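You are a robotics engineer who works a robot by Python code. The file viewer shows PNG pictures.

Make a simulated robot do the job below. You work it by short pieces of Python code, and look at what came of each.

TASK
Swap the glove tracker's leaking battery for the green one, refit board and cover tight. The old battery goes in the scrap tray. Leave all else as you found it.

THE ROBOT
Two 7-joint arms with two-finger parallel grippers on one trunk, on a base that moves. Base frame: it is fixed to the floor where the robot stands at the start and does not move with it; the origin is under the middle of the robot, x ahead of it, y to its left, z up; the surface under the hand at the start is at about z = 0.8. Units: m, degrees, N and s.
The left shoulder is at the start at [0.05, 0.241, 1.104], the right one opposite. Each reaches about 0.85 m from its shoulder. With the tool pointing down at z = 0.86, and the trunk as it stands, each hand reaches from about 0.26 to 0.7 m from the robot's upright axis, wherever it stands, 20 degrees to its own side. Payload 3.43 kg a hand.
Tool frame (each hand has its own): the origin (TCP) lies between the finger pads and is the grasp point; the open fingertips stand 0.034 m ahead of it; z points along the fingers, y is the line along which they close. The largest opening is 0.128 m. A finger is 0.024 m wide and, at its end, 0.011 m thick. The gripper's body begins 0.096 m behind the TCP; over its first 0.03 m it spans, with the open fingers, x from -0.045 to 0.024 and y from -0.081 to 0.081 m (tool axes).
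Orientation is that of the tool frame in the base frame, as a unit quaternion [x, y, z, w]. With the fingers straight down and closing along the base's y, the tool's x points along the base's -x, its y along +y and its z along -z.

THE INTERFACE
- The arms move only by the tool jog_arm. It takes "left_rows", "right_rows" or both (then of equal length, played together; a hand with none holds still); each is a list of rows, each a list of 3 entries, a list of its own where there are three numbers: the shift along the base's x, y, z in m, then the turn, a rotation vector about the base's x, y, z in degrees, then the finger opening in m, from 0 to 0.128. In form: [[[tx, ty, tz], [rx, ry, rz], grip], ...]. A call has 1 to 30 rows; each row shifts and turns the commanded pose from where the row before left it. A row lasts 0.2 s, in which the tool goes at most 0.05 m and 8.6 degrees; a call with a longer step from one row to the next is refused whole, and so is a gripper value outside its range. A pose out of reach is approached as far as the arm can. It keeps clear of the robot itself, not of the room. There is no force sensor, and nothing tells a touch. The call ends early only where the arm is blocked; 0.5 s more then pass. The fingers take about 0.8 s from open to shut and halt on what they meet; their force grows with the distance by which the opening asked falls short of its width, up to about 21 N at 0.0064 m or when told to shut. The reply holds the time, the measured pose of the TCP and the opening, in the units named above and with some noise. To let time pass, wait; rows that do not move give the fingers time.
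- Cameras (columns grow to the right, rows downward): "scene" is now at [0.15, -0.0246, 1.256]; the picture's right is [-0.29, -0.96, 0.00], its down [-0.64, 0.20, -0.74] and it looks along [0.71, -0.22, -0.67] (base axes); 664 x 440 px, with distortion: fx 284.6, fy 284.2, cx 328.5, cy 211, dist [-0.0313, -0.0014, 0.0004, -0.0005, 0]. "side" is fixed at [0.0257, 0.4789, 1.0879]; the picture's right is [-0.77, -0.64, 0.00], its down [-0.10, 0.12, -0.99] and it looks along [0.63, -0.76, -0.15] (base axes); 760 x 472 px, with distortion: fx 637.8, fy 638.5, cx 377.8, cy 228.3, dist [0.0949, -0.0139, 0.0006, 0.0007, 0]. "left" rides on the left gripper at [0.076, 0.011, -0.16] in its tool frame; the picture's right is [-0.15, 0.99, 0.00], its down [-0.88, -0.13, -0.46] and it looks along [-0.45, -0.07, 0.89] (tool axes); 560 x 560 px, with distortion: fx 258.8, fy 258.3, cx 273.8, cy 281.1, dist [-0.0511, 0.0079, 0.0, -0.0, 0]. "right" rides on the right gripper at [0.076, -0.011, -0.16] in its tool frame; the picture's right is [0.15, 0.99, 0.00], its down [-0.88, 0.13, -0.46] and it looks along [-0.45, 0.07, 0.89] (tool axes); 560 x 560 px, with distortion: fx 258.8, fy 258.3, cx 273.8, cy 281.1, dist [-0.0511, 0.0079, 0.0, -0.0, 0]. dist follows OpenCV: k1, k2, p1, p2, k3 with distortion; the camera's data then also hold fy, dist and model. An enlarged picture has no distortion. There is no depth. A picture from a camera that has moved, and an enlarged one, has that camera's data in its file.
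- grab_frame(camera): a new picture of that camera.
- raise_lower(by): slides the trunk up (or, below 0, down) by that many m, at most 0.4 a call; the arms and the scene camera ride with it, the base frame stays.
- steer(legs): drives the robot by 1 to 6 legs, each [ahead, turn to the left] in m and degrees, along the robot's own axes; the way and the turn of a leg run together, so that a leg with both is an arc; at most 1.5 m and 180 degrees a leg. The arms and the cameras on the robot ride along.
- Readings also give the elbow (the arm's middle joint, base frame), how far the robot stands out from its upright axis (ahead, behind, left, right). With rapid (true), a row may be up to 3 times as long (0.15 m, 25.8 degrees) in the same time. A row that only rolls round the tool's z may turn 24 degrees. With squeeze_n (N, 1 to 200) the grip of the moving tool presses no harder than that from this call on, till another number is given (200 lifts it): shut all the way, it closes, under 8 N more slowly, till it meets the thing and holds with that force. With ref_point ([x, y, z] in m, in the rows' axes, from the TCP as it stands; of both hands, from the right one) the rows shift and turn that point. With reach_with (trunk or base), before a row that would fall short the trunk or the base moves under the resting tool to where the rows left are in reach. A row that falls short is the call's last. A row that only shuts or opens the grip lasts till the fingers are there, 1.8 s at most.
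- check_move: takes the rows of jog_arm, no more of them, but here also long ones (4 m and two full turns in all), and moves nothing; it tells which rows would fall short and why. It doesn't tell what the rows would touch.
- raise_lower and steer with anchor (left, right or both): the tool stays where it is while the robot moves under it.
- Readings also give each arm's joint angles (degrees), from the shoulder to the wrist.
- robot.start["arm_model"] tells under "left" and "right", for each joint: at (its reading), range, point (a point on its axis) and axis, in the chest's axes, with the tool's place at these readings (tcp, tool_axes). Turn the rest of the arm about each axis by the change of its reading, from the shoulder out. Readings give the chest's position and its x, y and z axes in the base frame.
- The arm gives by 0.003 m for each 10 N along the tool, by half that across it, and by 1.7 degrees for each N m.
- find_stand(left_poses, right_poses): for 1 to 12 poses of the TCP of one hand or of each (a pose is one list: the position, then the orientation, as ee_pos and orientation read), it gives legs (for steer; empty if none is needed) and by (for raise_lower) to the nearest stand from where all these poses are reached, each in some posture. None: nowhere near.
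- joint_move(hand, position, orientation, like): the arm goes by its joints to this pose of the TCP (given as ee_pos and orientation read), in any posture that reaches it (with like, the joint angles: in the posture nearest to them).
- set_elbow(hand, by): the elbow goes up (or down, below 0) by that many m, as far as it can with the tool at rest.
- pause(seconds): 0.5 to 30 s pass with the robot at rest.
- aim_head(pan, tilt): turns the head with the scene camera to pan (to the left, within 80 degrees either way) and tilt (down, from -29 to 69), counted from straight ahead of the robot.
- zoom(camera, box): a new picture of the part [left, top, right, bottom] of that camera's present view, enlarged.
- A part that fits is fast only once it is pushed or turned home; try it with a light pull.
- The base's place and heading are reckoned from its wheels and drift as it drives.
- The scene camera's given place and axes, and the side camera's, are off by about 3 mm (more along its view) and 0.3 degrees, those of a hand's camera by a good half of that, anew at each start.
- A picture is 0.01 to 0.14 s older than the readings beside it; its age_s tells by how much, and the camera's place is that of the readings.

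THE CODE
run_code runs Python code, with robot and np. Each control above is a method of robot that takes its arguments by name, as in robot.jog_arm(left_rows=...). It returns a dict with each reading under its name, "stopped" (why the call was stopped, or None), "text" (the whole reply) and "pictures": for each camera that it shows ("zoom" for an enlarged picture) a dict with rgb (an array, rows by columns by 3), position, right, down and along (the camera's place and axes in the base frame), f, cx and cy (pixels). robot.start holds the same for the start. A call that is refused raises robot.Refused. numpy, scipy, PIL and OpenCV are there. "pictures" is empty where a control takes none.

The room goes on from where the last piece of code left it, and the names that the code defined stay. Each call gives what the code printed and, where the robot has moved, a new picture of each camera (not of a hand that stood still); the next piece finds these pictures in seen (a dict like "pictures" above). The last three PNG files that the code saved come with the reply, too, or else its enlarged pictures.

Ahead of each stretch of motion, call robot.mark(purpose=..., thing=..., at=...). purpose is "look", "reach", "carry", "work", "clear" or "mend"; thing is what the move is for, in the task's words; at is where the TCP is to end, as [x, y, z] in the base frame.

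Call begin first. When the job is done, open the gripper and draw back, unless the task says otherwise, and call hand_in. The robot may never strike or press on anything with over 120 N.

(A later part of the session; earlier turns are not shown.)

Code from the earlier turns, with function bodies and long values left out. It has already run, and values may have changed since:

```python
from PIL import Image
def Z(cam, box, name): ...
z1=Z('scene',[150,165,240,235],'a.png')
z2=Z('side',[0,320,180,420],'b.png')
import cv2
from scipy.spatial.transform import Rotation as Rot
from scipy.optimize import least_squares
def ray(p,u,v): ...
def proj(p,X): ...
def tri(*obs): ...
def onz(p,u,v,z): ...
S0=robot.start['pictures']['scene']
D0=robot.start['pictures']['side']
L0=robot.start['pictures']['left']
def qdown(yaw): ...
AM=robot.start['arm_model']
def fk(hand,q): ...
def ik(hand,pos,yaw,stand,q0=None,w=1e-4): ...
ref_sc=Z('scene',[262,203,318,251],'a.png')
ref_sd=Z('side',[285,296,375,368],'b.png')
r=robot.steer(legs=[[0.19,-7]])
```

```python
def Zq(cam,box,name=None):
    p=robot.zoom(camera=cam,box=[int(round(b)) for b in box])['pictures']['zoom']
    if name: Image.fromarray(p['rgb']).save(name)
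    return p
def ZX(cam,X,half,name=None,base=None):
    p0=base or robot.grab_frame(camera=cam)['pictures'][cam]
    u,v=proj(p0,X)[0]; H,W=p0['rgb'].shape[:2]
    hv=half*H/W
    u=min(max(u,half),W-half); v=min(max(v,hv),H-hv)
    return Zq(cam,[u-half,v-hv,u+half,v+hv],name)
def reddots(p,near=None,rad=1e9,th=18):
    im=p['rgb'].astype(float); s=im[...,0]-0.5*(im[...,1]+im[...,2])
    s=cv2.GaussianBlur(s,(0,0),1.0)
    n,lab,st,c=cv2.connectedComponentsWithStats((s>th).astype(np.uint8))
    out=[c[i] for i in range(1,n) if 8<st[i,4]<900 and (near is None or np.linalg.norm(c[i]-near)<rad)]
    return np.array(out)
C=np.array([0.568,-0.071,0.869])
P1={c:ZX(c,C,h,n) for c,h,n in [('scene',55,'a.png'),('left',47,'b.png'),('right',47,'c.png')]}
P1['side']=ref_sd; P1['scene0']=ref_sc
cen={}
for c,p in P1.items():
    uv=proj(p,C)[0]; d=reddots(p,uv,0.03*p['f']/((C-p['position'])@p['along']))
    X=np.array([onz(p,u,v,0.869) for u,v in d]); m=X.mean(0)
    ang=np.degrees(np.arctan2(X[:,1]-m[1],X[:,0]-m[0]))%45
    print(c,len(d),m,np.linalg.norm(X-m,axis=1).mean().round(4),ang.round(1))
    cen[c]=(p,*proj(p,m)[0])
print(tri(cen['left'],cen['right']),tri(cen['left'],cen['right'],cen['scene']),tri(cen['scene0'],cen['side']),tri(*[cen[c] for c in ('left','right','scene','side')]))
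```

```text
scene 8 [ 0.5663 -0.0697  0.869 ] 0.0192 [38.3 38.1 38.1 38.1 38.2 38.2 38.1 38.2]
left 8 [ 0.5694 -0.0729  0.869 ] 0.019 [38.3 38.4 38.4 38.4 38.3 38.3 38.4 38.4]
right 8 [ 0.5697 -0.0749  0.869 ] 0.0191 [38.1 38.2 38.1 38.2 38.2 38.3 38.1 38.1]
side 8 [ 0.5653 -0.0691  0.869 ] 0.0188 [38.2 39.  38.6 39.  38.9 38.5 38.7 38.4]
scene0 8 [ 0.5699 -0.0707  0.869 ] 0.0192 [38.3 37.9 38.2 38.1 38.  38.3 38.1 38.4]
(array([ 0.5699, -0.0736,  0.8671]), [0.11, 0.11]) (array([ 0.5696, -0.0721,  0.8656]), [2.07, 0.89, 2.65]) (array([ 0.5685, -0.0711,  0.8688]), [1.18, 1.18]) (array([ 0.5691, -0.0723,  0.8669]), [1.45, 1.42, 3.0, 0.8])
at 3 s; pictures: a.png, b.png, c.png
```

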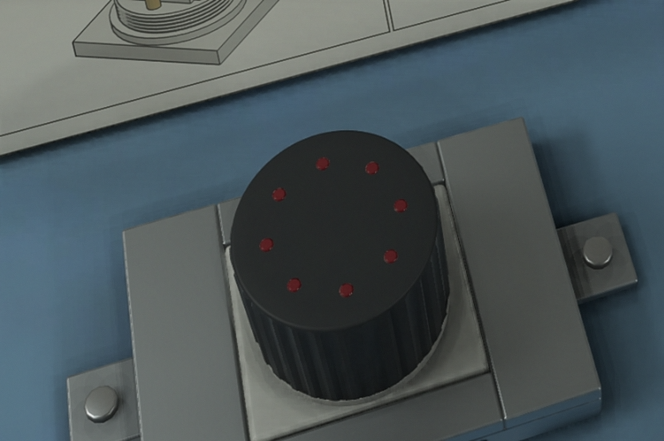

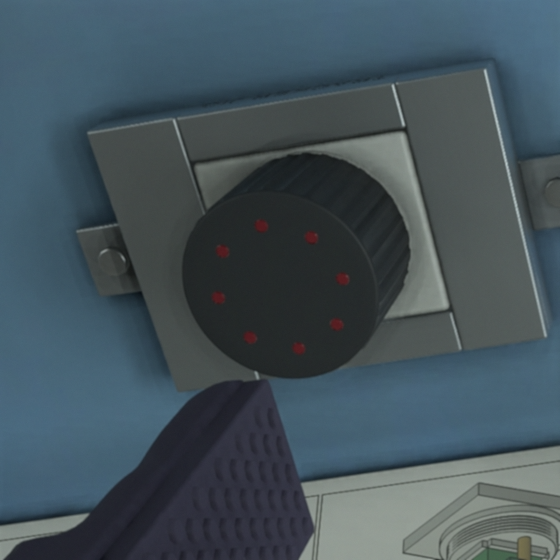

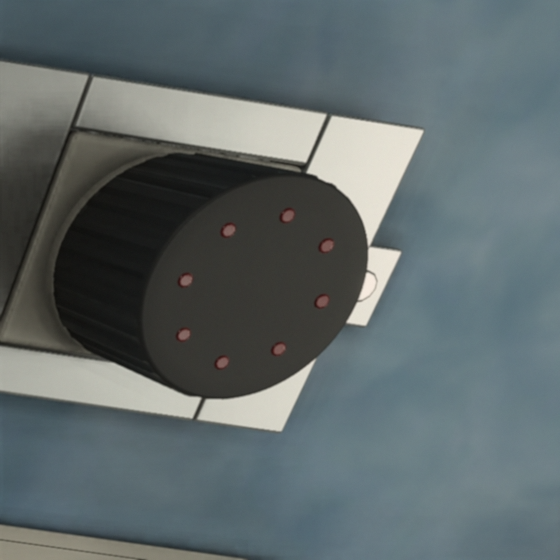

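```python
def state(n=1):
    rs=[robot.grab_frame(camera='side') for _ in range(n)]
    o={}
    for h in ('left','right'):
        o[h]=dict(p=np.mean([r[h+'_ee_pos'] for r in rs],0),R=Rot.from_quat([r[h+'_orientation'] for r in rs]).mean(),w=np.mean([r[h+'_width'] for r in rs]),q=np.array(rs[-1][h+'_joint angles']))
    return o
def yawtilt(R):
    M=(R*Rot.from_quat([0,1,0,0]).inv()).as_matrix()
    return round(float(np.degrees(np.arctan2(M[1,0],M[0,0]))),2), np.degrees(M[:2,2]).round(2)
def show(r=None,hs=('left','right'),n=3):
    if r is not None and r['stopped']: print('STOPPED',r['stopped'])
    s=state(n)
    for h in hs: print(h,s[h]['p'],yawtilt(s[h]['R']),'w',round(s[h]['w'],4),s[h]['q'],'cmd',CMD[h]['p'],round(CMD[h]['yaw'],1))
    return s
CMD={}
s=state(5)
for h in s: CMD[h]=dict(p=s[h]['p'].copy(),yaw=yawtilt(s[h]['R'])[0],w=0.128)
show()
def ease(n,a=0.25):
    t=(np.arange(n)+.5)/n; v=np.minimum(1,np.minimum(t,1-t)/a+0.15) if a>0 else np.ones(n)
    return np.cumsum(v)/v.sum()
def path(h,pts,n,yaw=None,w=None,a=0.25,ya=0.0):
    """Bezier from the commanded pose through control points; returns list of (p,yaw,w)"""
    c=CMD[h]; P=np.array([c['p']]+[np.array(p,float) for p in pts])
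    tt=np.linspace(0,1,400); B=P[None].repeat(400,0)
    while B.shape[1]>1: B=B[:,:-1]*(1-tt)[:,None,None]+B[:,1:]*tt[:,None,None]
    B=B[:,0]; L=np.r_[0,np.cumsum(np.linalg.norm(np.diff(B,axis=0),axis=1))]+tt*1e-9
    e=ease(n,a); ey=ease(n,ya)
    yaw=c['yaw'] if yaw is None else yaw; w=c['w'] if w is None else w
    return [(np.array([np.interp(e[i]*L[-1],L,B[:,k]) for k in range(3)]),c['yaw']+(yaw-c['yaw'])*ey[i],c['w']+(w-c['w'])*min(1,(i+1)/max(1,min(n,6)))) for i in range(n)]
def torows(h,ps):
    c=CMD[h];p,y=c['p'],c['yaw'];rows=[]
    for P,Y,W in ps:
        rows.append([(np.array(P)-p).tolist(),[0,0,float(Y-y)],float(min(0.128,max(0,W)))]);p,y=np.array(P),Y
    return rows
def run(check=False,**kw):
    ps={h:kw.pop(h) for h in ('left','right') if h in kw}
    n=max(len(v) for v in ps.values())
    ps={h:v+[v[-1]]*(n-len(v)) for h,v in ps.items()}
    args={h+'_rows':torows(h,v) for h,v in ps.items()}
    if check: return robot.check_move(**args)
    r=robot.jog_arm(**args,**kw)
    for h,v in ps.items(): CMD[h]=dict(p=np.array(v[-1][0]),yaw=v[-1][1],w=v[-1][2])
    if r['stopped']: print('STOPPED',r['text'])
    return r
C=np.array([0.5697,-0.0733,0.867])
pr=path('right',[[0.575,-0.12,1.03],[C[0],C[1],0.935]],30,yaw=-254,w=0.085)
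pl=path('left',[[0.57,0.185,1.05]],10,w=0.046)
print(run(check=True,right=pr,left=pl)['text'])
```

```text
Traceback (most recent call last):
  File "code10", line 17, in <module>
    s=state(5)
  File "code10", line 6, in state
    o[h]=dict(p=np.mean([r[h+'_ee_pos'] for r in rs],0),R=Rot.from_quat([r[h+'_orientation'] for r in rs]).mean(),w=np.mean([r[h+'_width'] for r in rs]),q=np.array(rs[-1][h+'_joint angles']))
                         ~^^^^^^^^^^^^^
KeyError: 'left_ee_pos'
at 3 s; pictures: none, as the robot has not moved
```

```python
g=robot.grab_frame(camera='right'); print(g.keys(), g['text'])
print([robot.grab_frame(camera='right')['pictures']['right']['position'] for _ in range(3)])
LAST=r
def state(r=None):
    r=r or LAST
    return {h:dict(p=np.array(r[h+'_ee_pos']),R=Rot.from_quat(r[h+'_orientation']),w=r[h+'_width'],q=np.array(r[h+'_joint angles'])) for h in ('left','right')}
def show(hs=('left','right')):
    s=state()
    for h in hs: print(h,s[h]['p'],*yawtilt(s[h]['R']),'w',round(s[h]['w'],4),s[h]['q'],'cmd',CMD[h]['p'],round(CMD[h]['yaw'],1))
    return s
CMD={}
s=state()
for h in s: CMD[h]=dict(p=s[h]['p'].copy(),yaw=yawtilt(s[h]['R'])[0],w=0.128)
show()
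def ease(n,a=0.25):
    t=(np.arange(n)+.5)/n; v=np.minimum(1,np.minimum(t,1-t)/a+0.15) if a>0 else np.ones(n)
    return np.cumsum(v)/v.sum()
def path(h,pts,n,yaw=None,w=None,a=0.25,ya=0.0,start=None):
    c=CMD[h] if start is None else dict(p=np.array(start[0]),yaw=start[1],w=start[2])
    P=np.array([c['p']]+[np.array(p,float) for p in pts])
    tt=np.linspace(0,1,400); B=P[None].repeat(400,0)
    while B.shape[1]>1: B=B[:,:-1]*(1-tt)[:,None,None]+B[:,1:]*tt[:,None,None]
    B=B[:,0]; L=np.r_[0,np.cumsum(np.linalg.norm(np.diff(B,axis=0),axis=1))]+tt*1e-9
    e=ease(n,a); ey=ease(n,ya)
    yaw=c['yaw'] if yaw is None else yaw; w=c['w'] if w is None else w
    return [(np.array([np.interp(e[i]*L[-1],L,B[:,k]) for k in range(3)]),c['yaw']+(yaw-c['yaw'])*ey[i],w) for i in range(n)]
def torows(h,ps):
    c=CMD[h];p,y=c['p'],c['yaw'];rows=[]
    for P,Y,W in ps:
        rows.append([(np.array(P)-p).tolist(),[0,0,float(Y-y)],float(min(0.128,max(0,W)))]);p,y=np.array(P),Y
    return rows
def run(check=False,**kw):
    global LAST
    ps={h:kw.pop(h) for h in ('left','right') if h in kw}
    n=max(len(v) for v in ps.values())
    ps={h:v+[v[-1]]*(n-len(v)) for h,v in ps.items()}
    args={h+'_rows':torows(h,v) for h,v in ps.items()}
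    if check: return robot.check_move(**args)
    r=robot.jog_arm(**args,**kw); LAST=r
    for h,v in ps.items(): CMD[h]=dict(p=np.array(v[-1][0]),yaw=v[-1][1],w=v[-1][2])
    if r['stopped']: print('STOPPED',r['text'])
    return r
C=np.array([0.5697,-0.0733,0.867])
pr=path('right',[[0.575,-0.12,1.03],[C[0],C[1],0.935]],30,yaw=-254,w=0.085)
pl=path('left',[[0.57,0.185,1.05]],10,w=0.046)
print(run(check=True,right=pr,left=pl)['text'])
```

```text
dict_keys(['stopped', 'text', 'taken', 'pictures']) taken
[array([ 0.5051, -0.3311,  1.249 ]), array([ 0.5051, -0.3311,  1.249 ]), array([ 0.5051, -0.3311,  1.249 ])]
left [0.5469 0.076  1.1418] -7.0 [0.01 0.11] w 0.1279 [ 111.1   36.6  -76.2  112.3  116.8 -106.8   81.9] cmd [0.5469 0.076  1.1418] -7.0
right [ 0.5829 -0.3294  1.0885] -7.0 [ 0. -0.] w 0.1282 [  90.7   51.7  -64.5  103.7  -82.9  115.1 -126.4] cmd [ 0.5829 -0.3294  1.0885] -7.0
every row is in reach
at 3 s; pictures: scene, side
```

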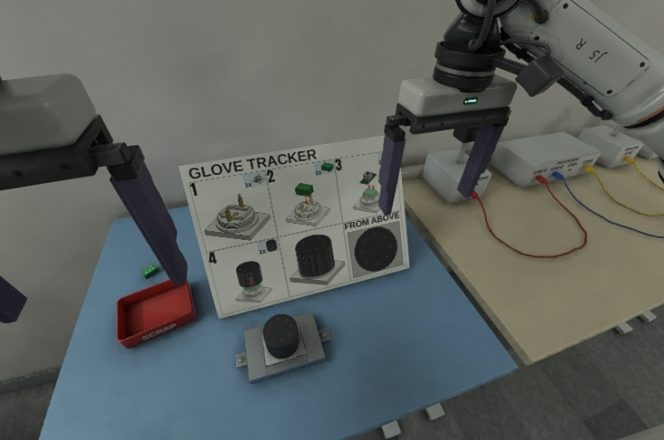

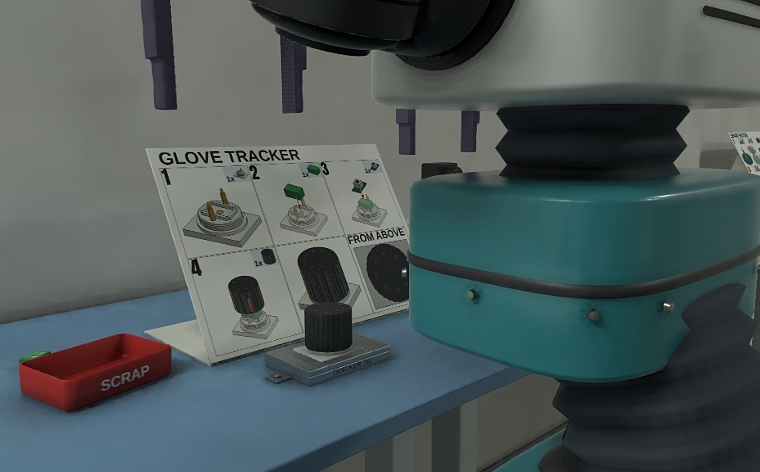

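```python
B=np.array([0.844,0.158,0.81])
gb_l0=ZX('left',B,40,'a.png'); gb_s1=ZX('scene',B,45,'b.png')
robot.mark(purpose='reach',thing='cover of the glove tracker',at=[C[0],C[1],0.864])
run(right=pr,left=pl); show()
P2=ZX('right',C,100,'c.png')
```

```text
left [0.5703 0.1853 1.0498] -7.0 [0.01 0.11] w 0.0459 [ 103.6   60.3  -84.7  123.4  105.3 -100.3   64.9] cmd [0.57  0.185 1.05 ] -7.0
right [ 0.5691 -0.0736  0.9344] 105.85 [ 0.25 -0.05] w 0.0848 [ 100.7   15.6 -103.9  103.8  -82.1   77.1  153.2] cmd [ 0.5697 -0.0733  0.935 ] -254.0
at 10 s; pictures: scene, right, left, side, a.png, b.png, c.png
```

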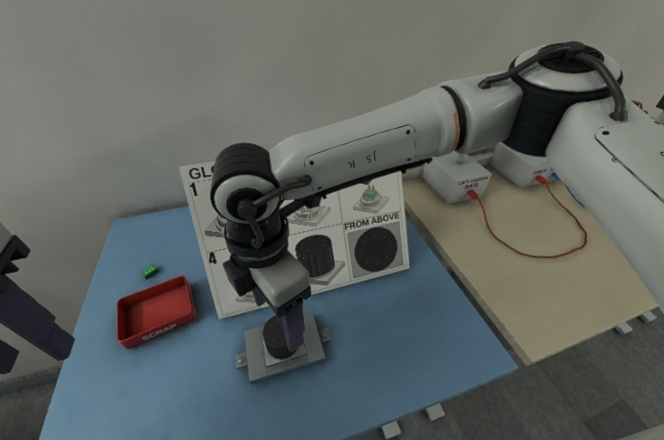

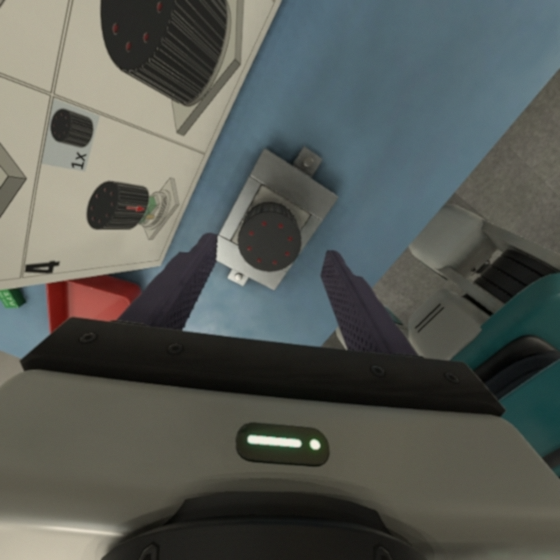

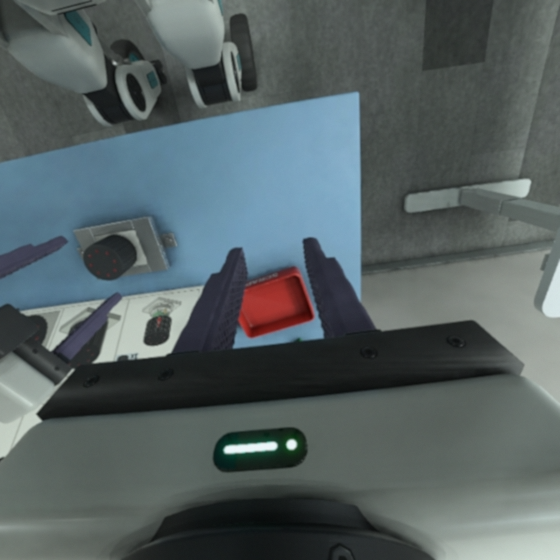

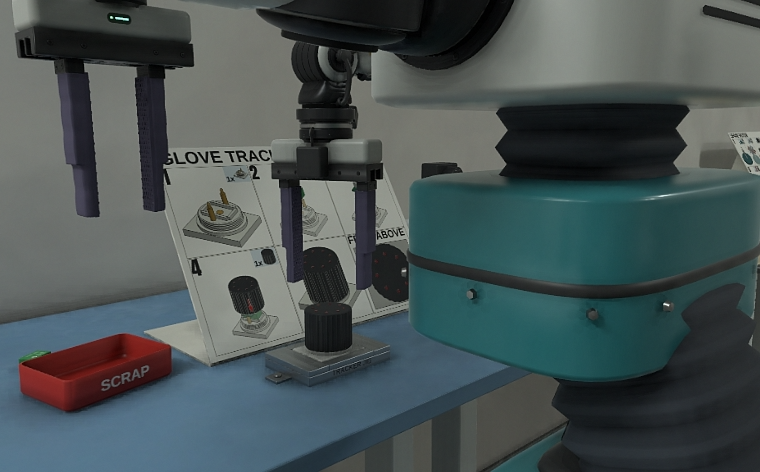

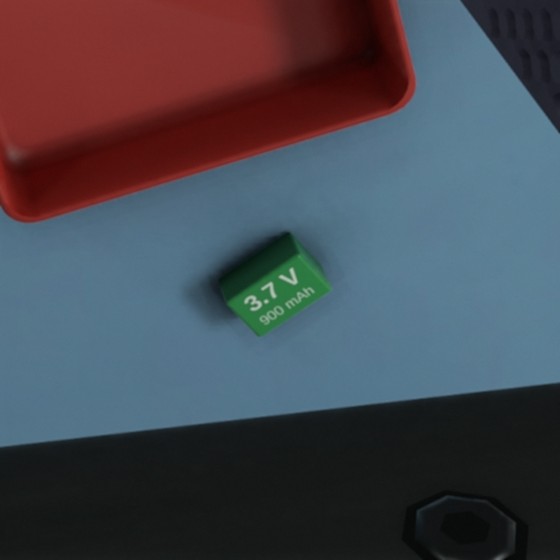

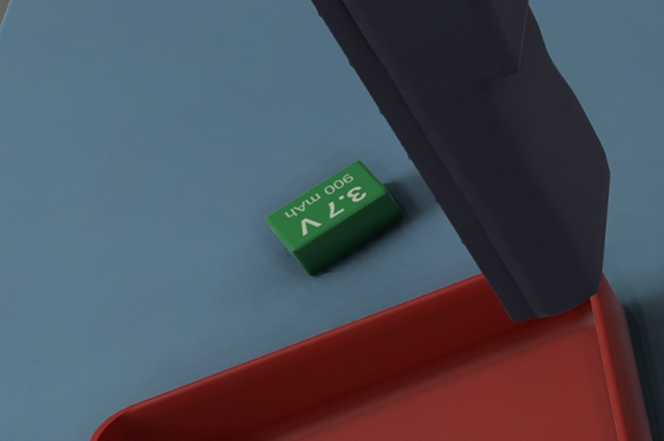

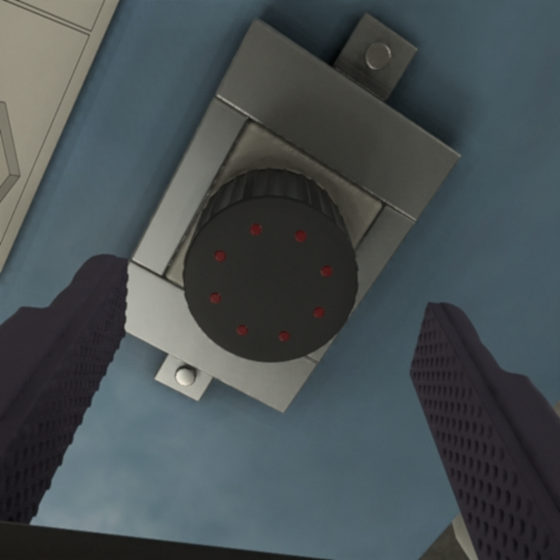

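```python
def capfit(p,z,C=C,th=18):
    uv=proj(p,C)[0]; d=reddots(p,uv,0.028*p['f']/((C-p['position'])@p['along']),th)
    X=np.array([onz(p,u,v,z) for u,v in d])
    s=least_squares(lambda a:np.linalg.norm(X[:,:2]-a[:2],axis=1)-a[2],[C[0],C[1],0.019]); m=s.x[:2]
    ang=np.degrees(np.angle(np.exp(8j*np.arctan2(X[:,1]-m[1],X[:,0]-m[0])).mean()))/8
    return len(d),s.x,round(ang,2),(p,*proj(p,[m[0],m[1],z])[0])
o=capfit(P2,0.867); print(o[:3]); cen['r2']=o[3]
PL2=ZX('left',C,47,'a.png'); o=capfit(PL2,0.867); print(o[:3]); cen['l2']=o[3]
print(tri(*[cen[c] for c in ('left','right','r2','l2')]))
def tipcorners(h,s=None,zt=0.034):
    s=s or state()[h]
    return np.array([s['p']+s['R'].apply([x,y*s['w']/2,zt]) for y in (-1,1) for x in (0.012,-0.012)])
print(proj(P2,tipcorners('right')))
sd2=Zq('side',[255,245,405,365],'b.png'); print(proj(sd2,tipcorners('right')), proj(sd2,C))
```

```text
(8, array([ 0.5727, -0.0713,  0.0192]), np.float64(-6.82))
(8, array([ 0.5696, -0.076 ,  0.0192]), np.float64(-6.62))
(array([ 0.5704, -0.0734,  0.8683]), [0.85, 1.0, 2.98, 1.69])
[[140.6292 260.1095]
 [136.1413 337.979 ]
 [434.775  301.6082]
 [415.6446 375.3788]]
[[274.6035 126.0546]
 [235.5861 141.7837]
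 [510.7831 150.5   ]
 [476.7084 167.6276]] [[371.0454 249.1526]]
at 10 s; pictures: a.png, b.png
```

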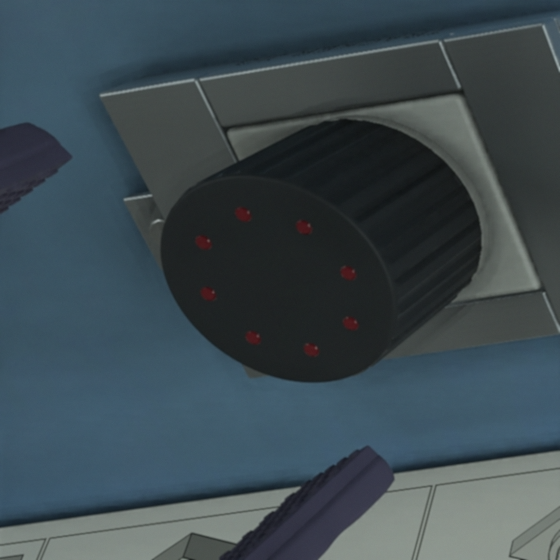

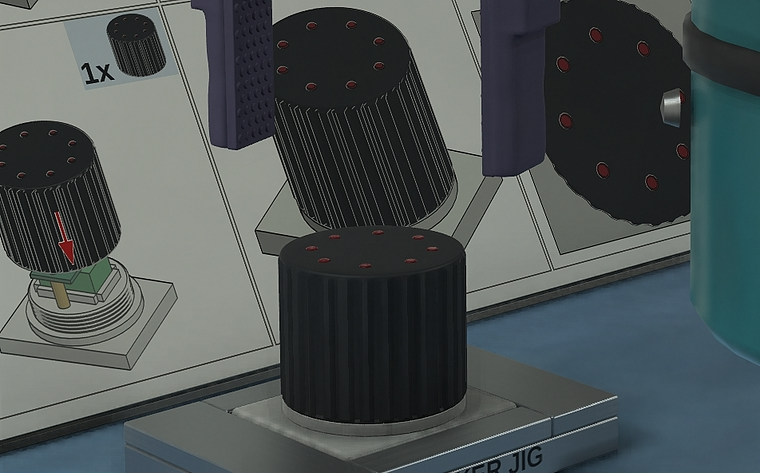

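```python
C=np.array([0.5703,-0.0725,0.8685])
ps=path('right',[[0.5708,-0.0723,0.91],[0.5708,-0.0723,0.8655]],7,w=0.075)
run(right=ps+[(ps[-1][0],ps[-1][1],0.0)]); show(['right'])
P3=ZX('right',C,80,'a.png'); print(capfit(P3,0.8685)[:3])
sd3=Zq('side',[285,296,375,368],'b.png')
```

```text
right [ 0.5691 -0.0721  0.8645] 105.94 [ 0.18 -0.14] w 0.0572 [  93.7   13.7 -109.2  101.3  -89.8   71.4  154.1] cmd [ 0.5708 -0.0723  0.8655] -254.0
(8, array([ 0.5721, -0.0701,  0.0194]), np.float64(-6.86))
at 13 s; pictures: scene, right, side, a.png, b.png
```

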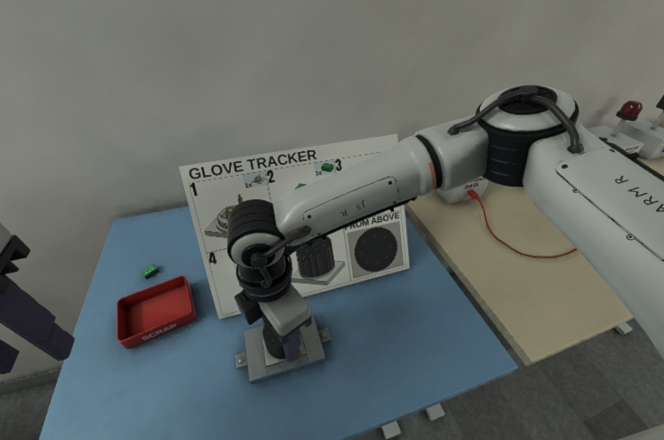

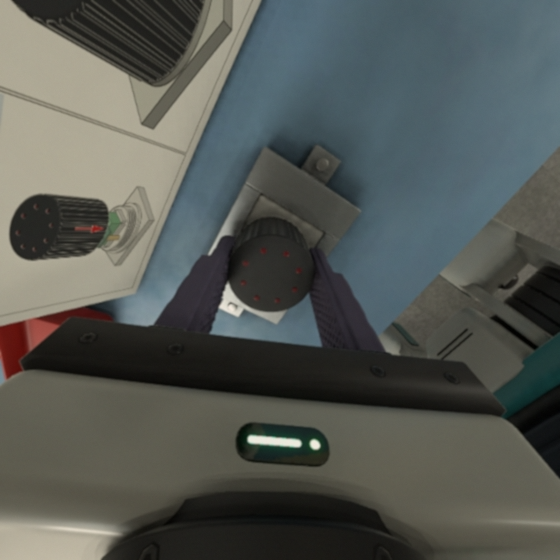

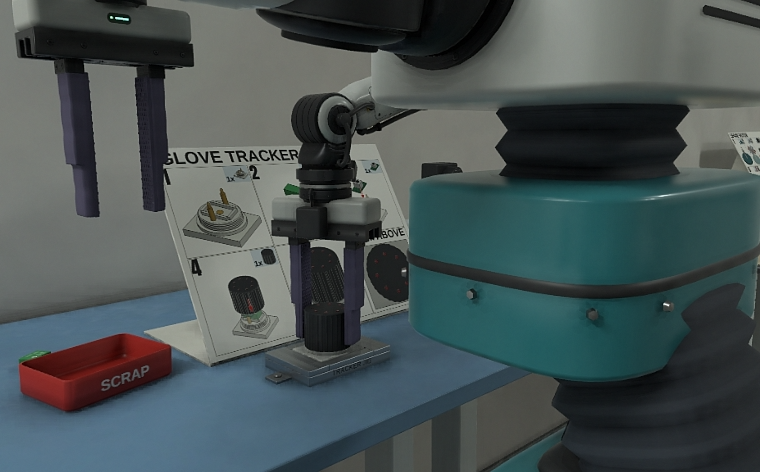

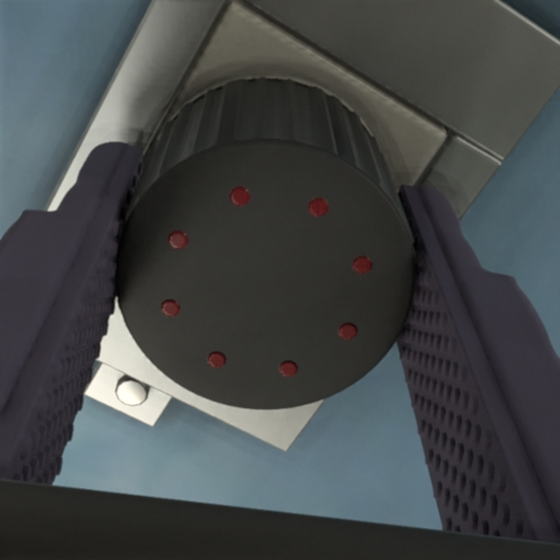

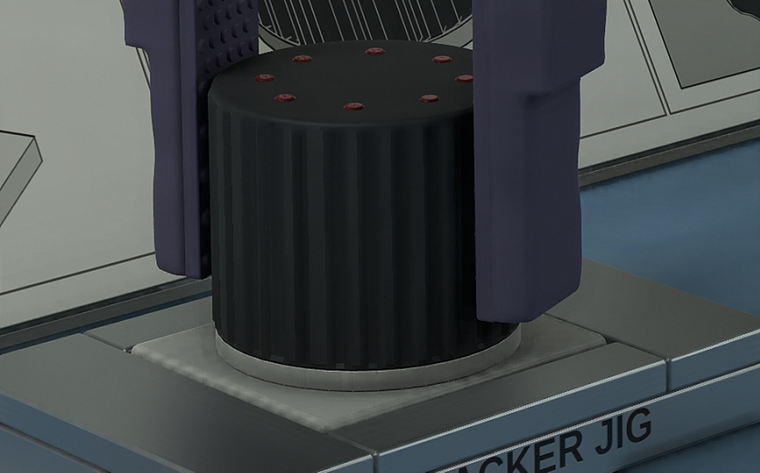

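```python
robot.mark(purpose='work',thing='unscrew the cover',at=[0.5703,-0.0723,0.868])
run(right=path('right',[[0.5703,-0.0723,0.8665]],21,yaw=-254+160,a=0,ya=0.05)); show(['right'])
P4=ZX('right',C,80,'a.png'); print(capfit(P4,0.87)[:3])
sd4=Zq('side',[285,296,375,368],'b.png')
```

```text
right [ 0.5712 -0.0732  0.8672] -93.49 [-0.08 -0.08] w 0.0568 [  93.1   14.  -108.9  101.6  -90.8   71.5   -6.2] cmd [ 0.5703 -0.0723  0.8665] -94.0
(8, array([ 0.5678, -0.0725,  0.0193]), np.float64(18.83))
at 17 s; pictures: scene, right, side, a.png, b.png
```

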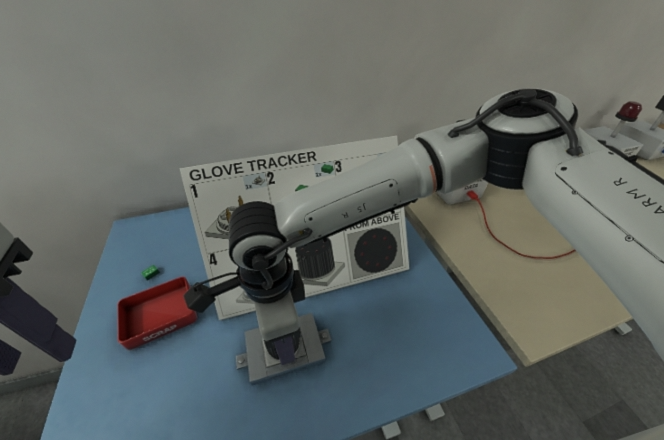

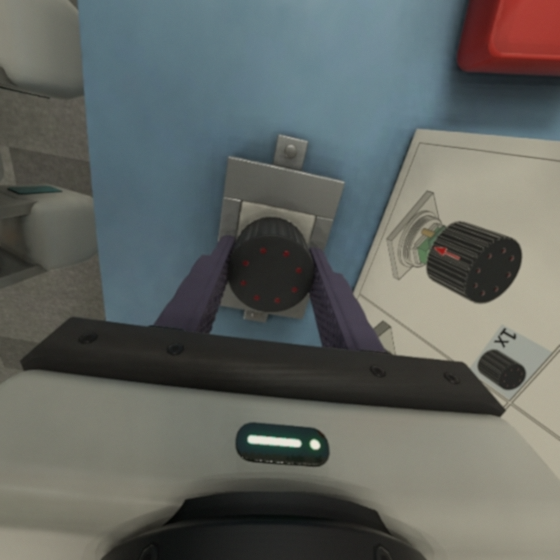

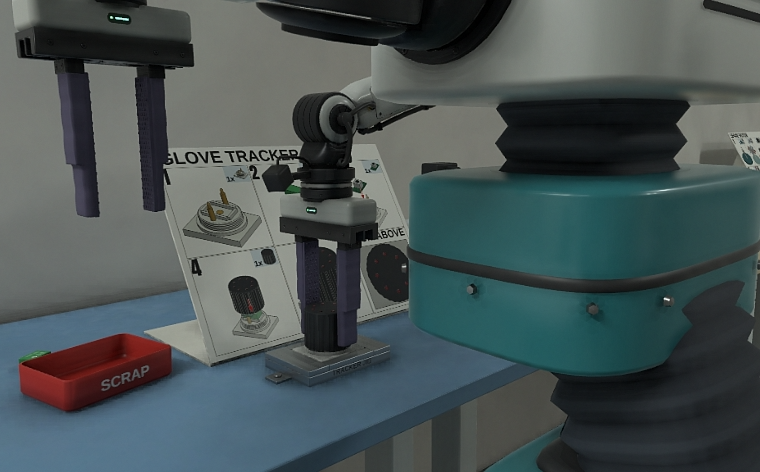

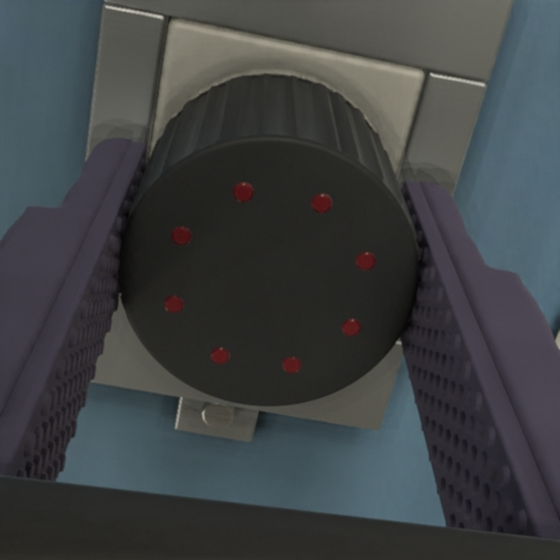

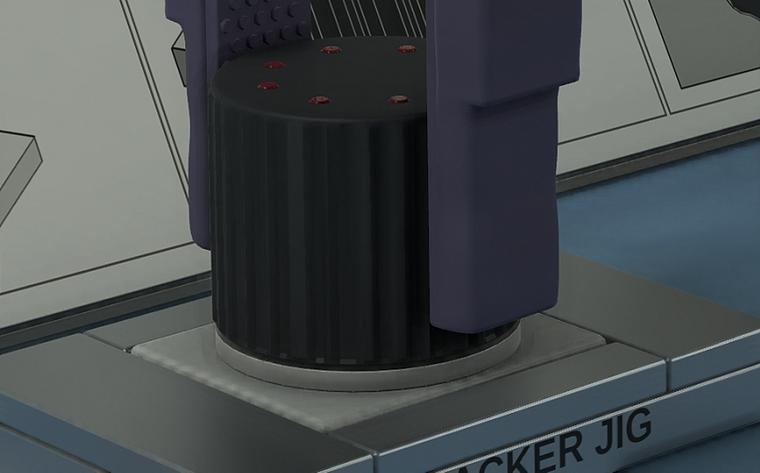

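```python
run(right=path('right',[[0.5700,-0.0722,0.8675]],21,yaw=-94+160,a=0,ya=0.05)); show(['right'])
P5=ZX('right',C,80,'a.png'); print(capfit(P5,0.871)[:3])
sd5=Zq('side',[285,296,375,368],'b.png')
print(LAST['chest position'])
```

```text
right [ 0.5698 -0.0716  0.8673] 66.59 [ 0.06 -0.1 ] w 0.0568 [  94.5   13.7 -109.7  101.7  -89.3   70.8 -166.4] cmd [ 0.57   -0.0722  0.8675] 66.0
(8, array([ 0.5714, -0.0724,  0.0192]), np.float64(-1.1))
[0.1859, -0.0124, 1.1838]
at 22 s; pictures: scene, right, side, a.png, b.png
```

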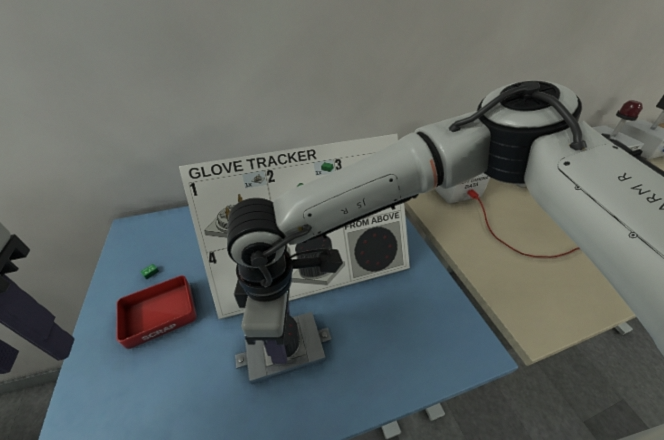

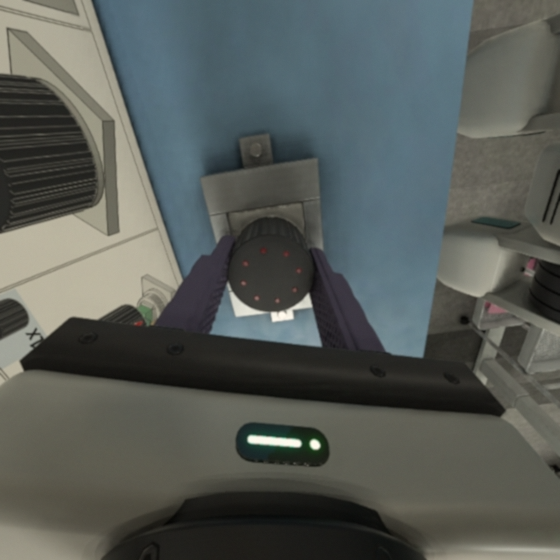

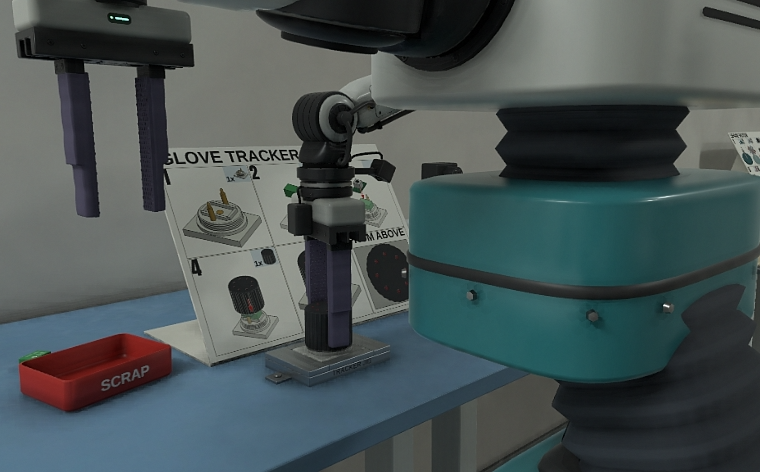

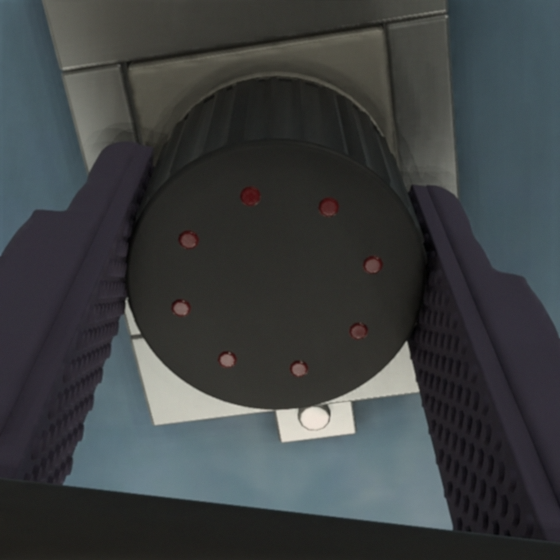

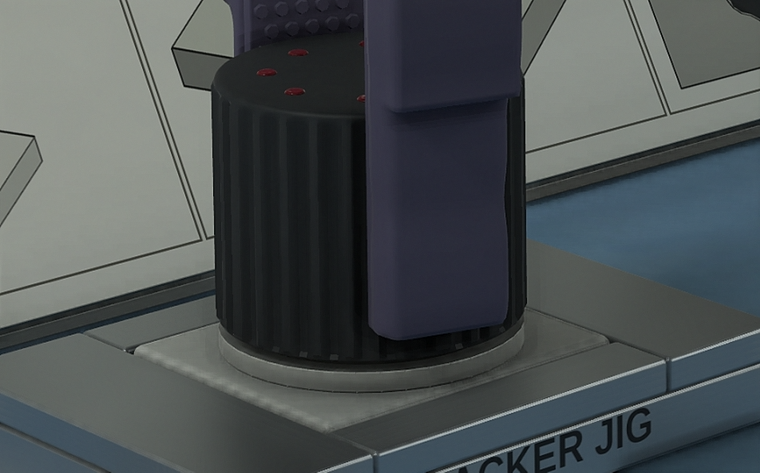

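```python
run(right=path('right',[[0.5700,-0.0722,0.8705]],3,a=0)); show(['right'])
sd6=Zq('side',[285,296,375,368],'b.png')
```

```text
right [ 0.57   -0.0714  0.8683] 66.33 [0.1  0.06] w 0.0568 [  94.7   13.6 -109.5  101.6  -89.    71.1 -166.2] cmd [ 0.57   -0.0722  0.8705] 66.0
at 23 s; pictures: scene, side, b.png
```

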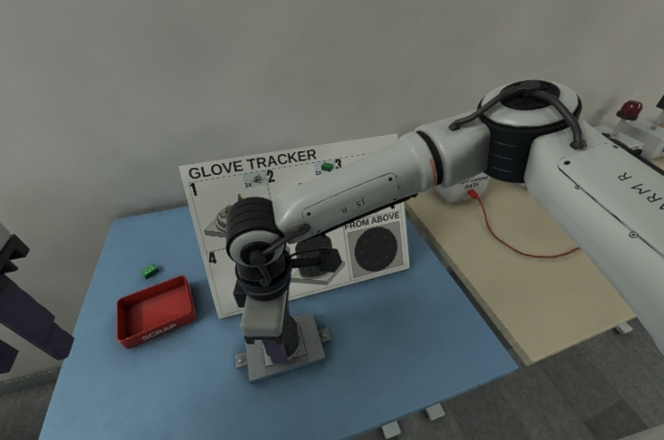

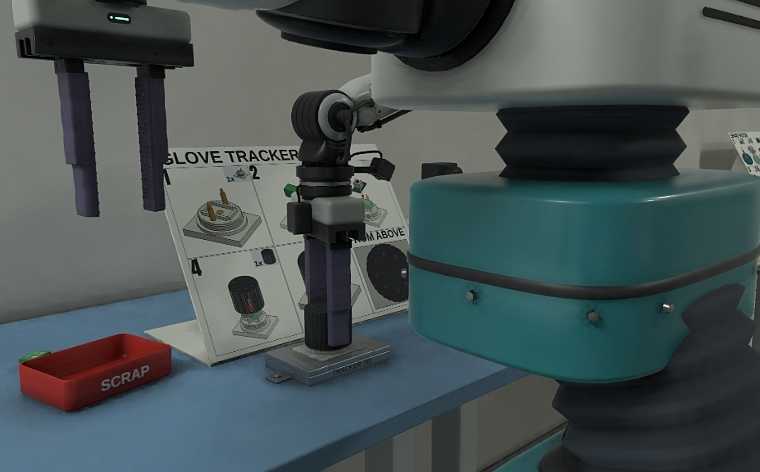

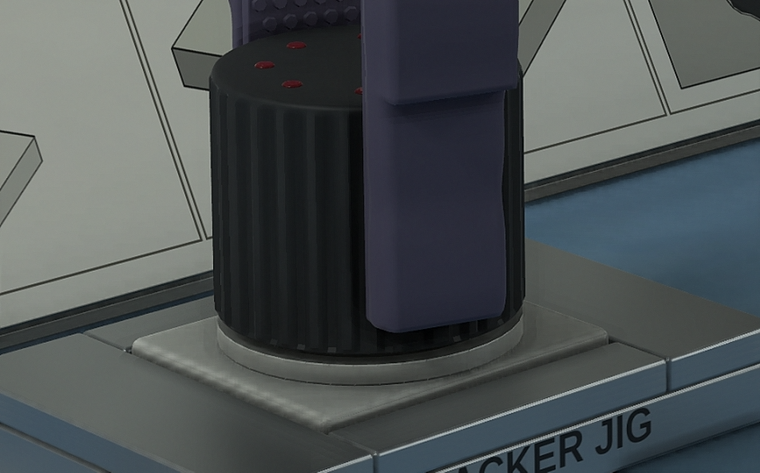

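```python
def roll(h,yaw,step=22):
    c=CMD[h]; n=int(np.ceil(abs(yaw-c['yaw'])/step))
    return [(c['p'].copy(),c['yaw']+(yaw-c['yaw'])*(i+1)/n,c['w']) for i in range(n)]
def grip(h,w): return [(CMD[h]['p'].copy(),CMD[h]['yaw'],w)]
ps=path('right',[[0.5702,-0.0722,0.8680]],2,a=0)
run(right=ps+[(ps[-1][0],ps[-1][1],0.078)])
run(right=roll('right',-254)); show(['right'])
run(right=grip('right',0.0)); show(['right'])
sd7=Zq('side',[285,296,375,368],'a.png')
run(right=path('right',[[0.5702,-0.0722,0.8705]],20,yaw=-254+160,a=0,ya=0.05)); show(['right'])
sd8=Zq('side',[285,296,375,368],'b.png')
```

```text
right [ 0.5703 -0.0723  0.8656] 106.1 [-0.14 -0.18] w 0.078 [  95.7   13.6 -110.3  102.1  -88.5   70.1  154.2] cmd [ 0.5702 -0.0722  0.868 ] -254.0
right [ 0.5703 -0.0724  0.8657] 106.1 [-0.07 -0.09] w 0.0571 [  95.7   13.4 -110.3  101.9  -88.4   70.3  154.1] cmd [ 0.5702 -0.0722  0.868 ] -254.0
right [ 0.5715 -0.0719  0.8677] -93.56 [0.1  0.56] w 0.0571 [  94.4   13.5 -108.9  101.5  -89.4   72.1   -6.1] cmd [ 0.5702 -0.0722  0.8705] -94.0
at 33 s; pictures: scene, right, side, a.png, b.png
```

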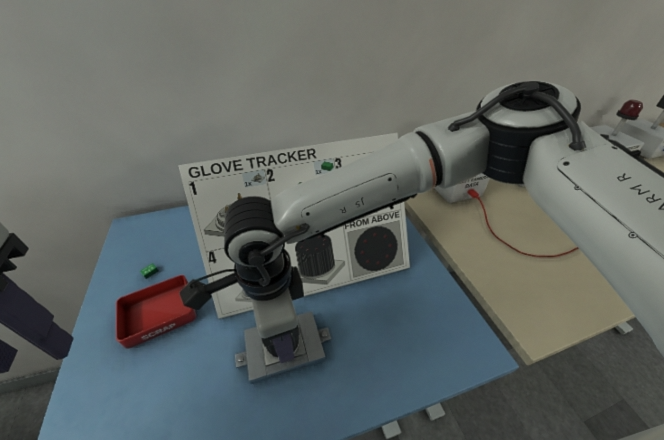

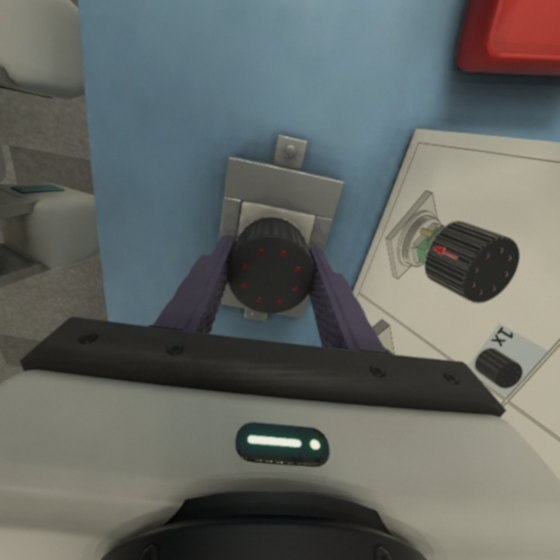

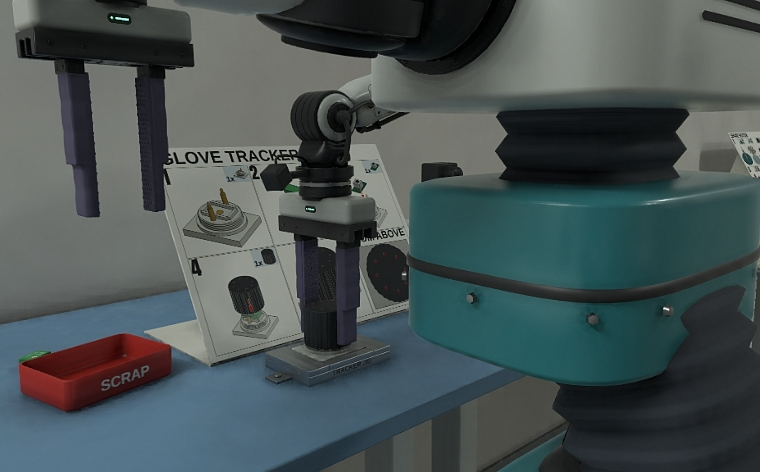

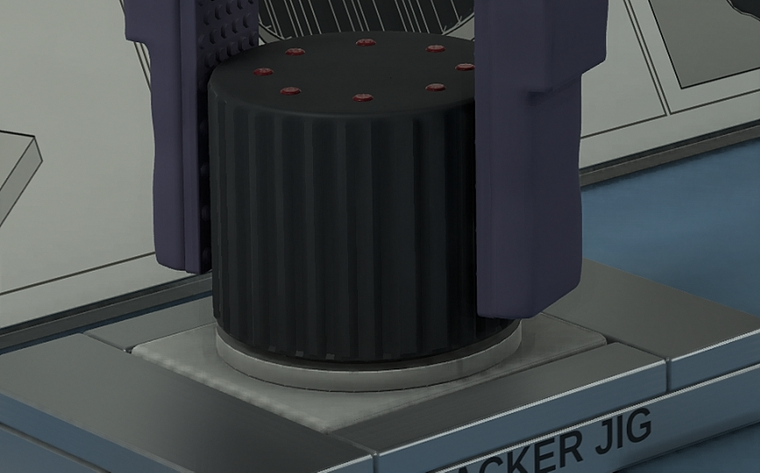

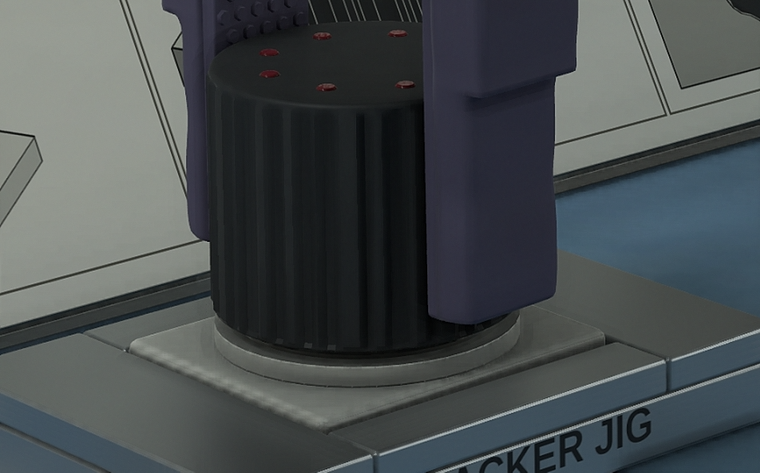

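```python
run(right=path('right',[[0.5702,-0.0722,0.8715]],20,yaw=66,a=0,ya=0.05)); show(['right']); print(LAST['chest position'])
sd9=Zq('side',[285,296,375,368],'b.png')
```

```text
right [ 0.5705 -0.0729  0.8693] 66.08 [0.19 0.12] w 0.0571 [  94.    14.1 -107.9  101.7  -89.4   72.8 -166.2] cmd [ 0.5702 -0.0722  0.8715] 66.0
[0.1851, -0.0108, 1.1781]
at 38 s; pictures: scene, right, side, b.png
```

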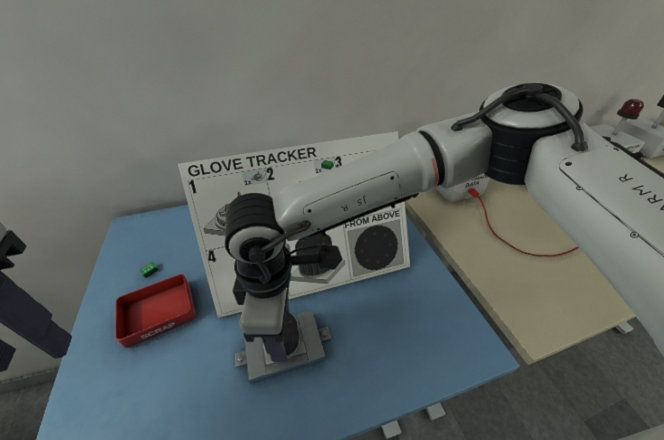

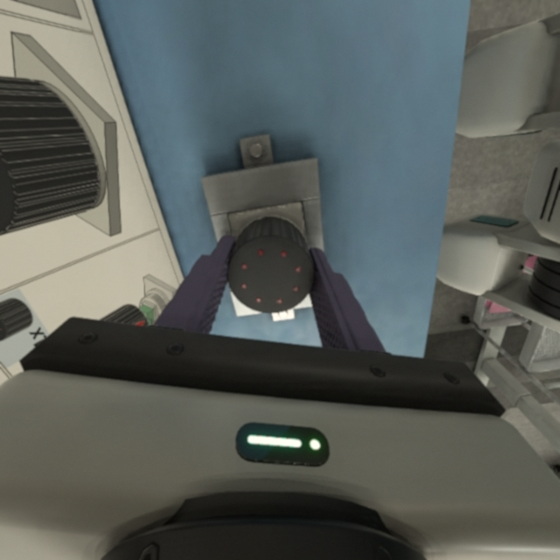

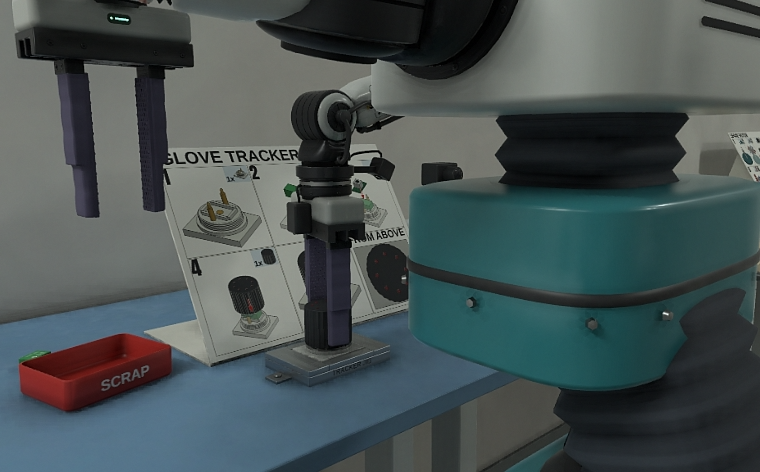

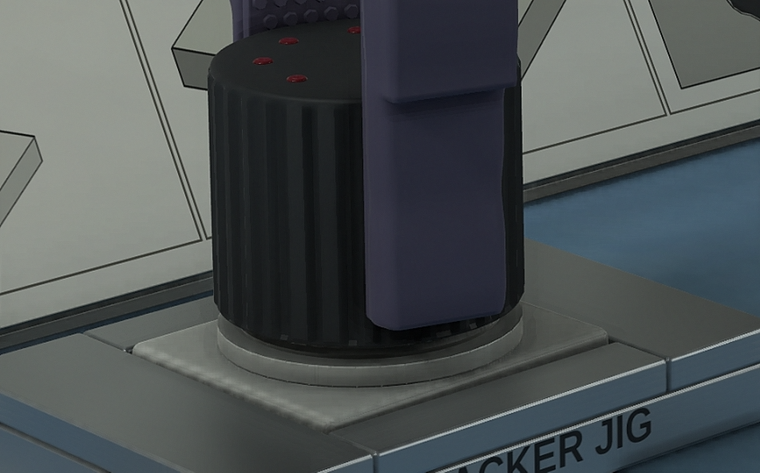

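```python
CMD['right']['p'][2]-=0.0022   # resync with the readings
ps=path('right',[[0.5702,-0.0722,0.8680]],1,a=0)
run(right=ps+[(ps[-1][0],ps[-1][1],0.078)])
run(right=roll('right',-254)); show(['right'])
run(right=grip('right',0.0)); show(['right'])
sd10=Zq('side',[285,296,375,368],'a.png')
run(right=path('right',[[0.5702,-0.0722,0.8705]],20,yaw=-254+160,a=0,ya=0.05)); show(['right'])
sd11=Zq('side',[285,296,375,368],'b.png')
```

```text
right [ 0.5716 -0.0711  0.8684] 106.01 [-0.14 -0.18] w 0.0779 [  96.    13.7 -109.7  102.3  -88.3   70.8  154.5] cmd [ 0.5702 -0.0722  0.868 ] -254.0
right [ 0.5714 -0.0712  0.8685] 106.1 [-0.32 -0.05] w 0.0569 [  96.    13.7 -109.7  102.4  -88.3   70.8  154.3] cmd [ 0.5702 -0.0722  0.868 ] -254.0
right [ 0.5706 -0.073   0.869 ] -93.73 [0.33 0.31] w 0.0569 [  94.    13.9 -108.3  101.5  -89.3   72.6   -6.3] cmd [ 0.5702 -0.0722  0.8705] -94.0
at 47 s; pictures: scene, right, side, a.png, b.png
```

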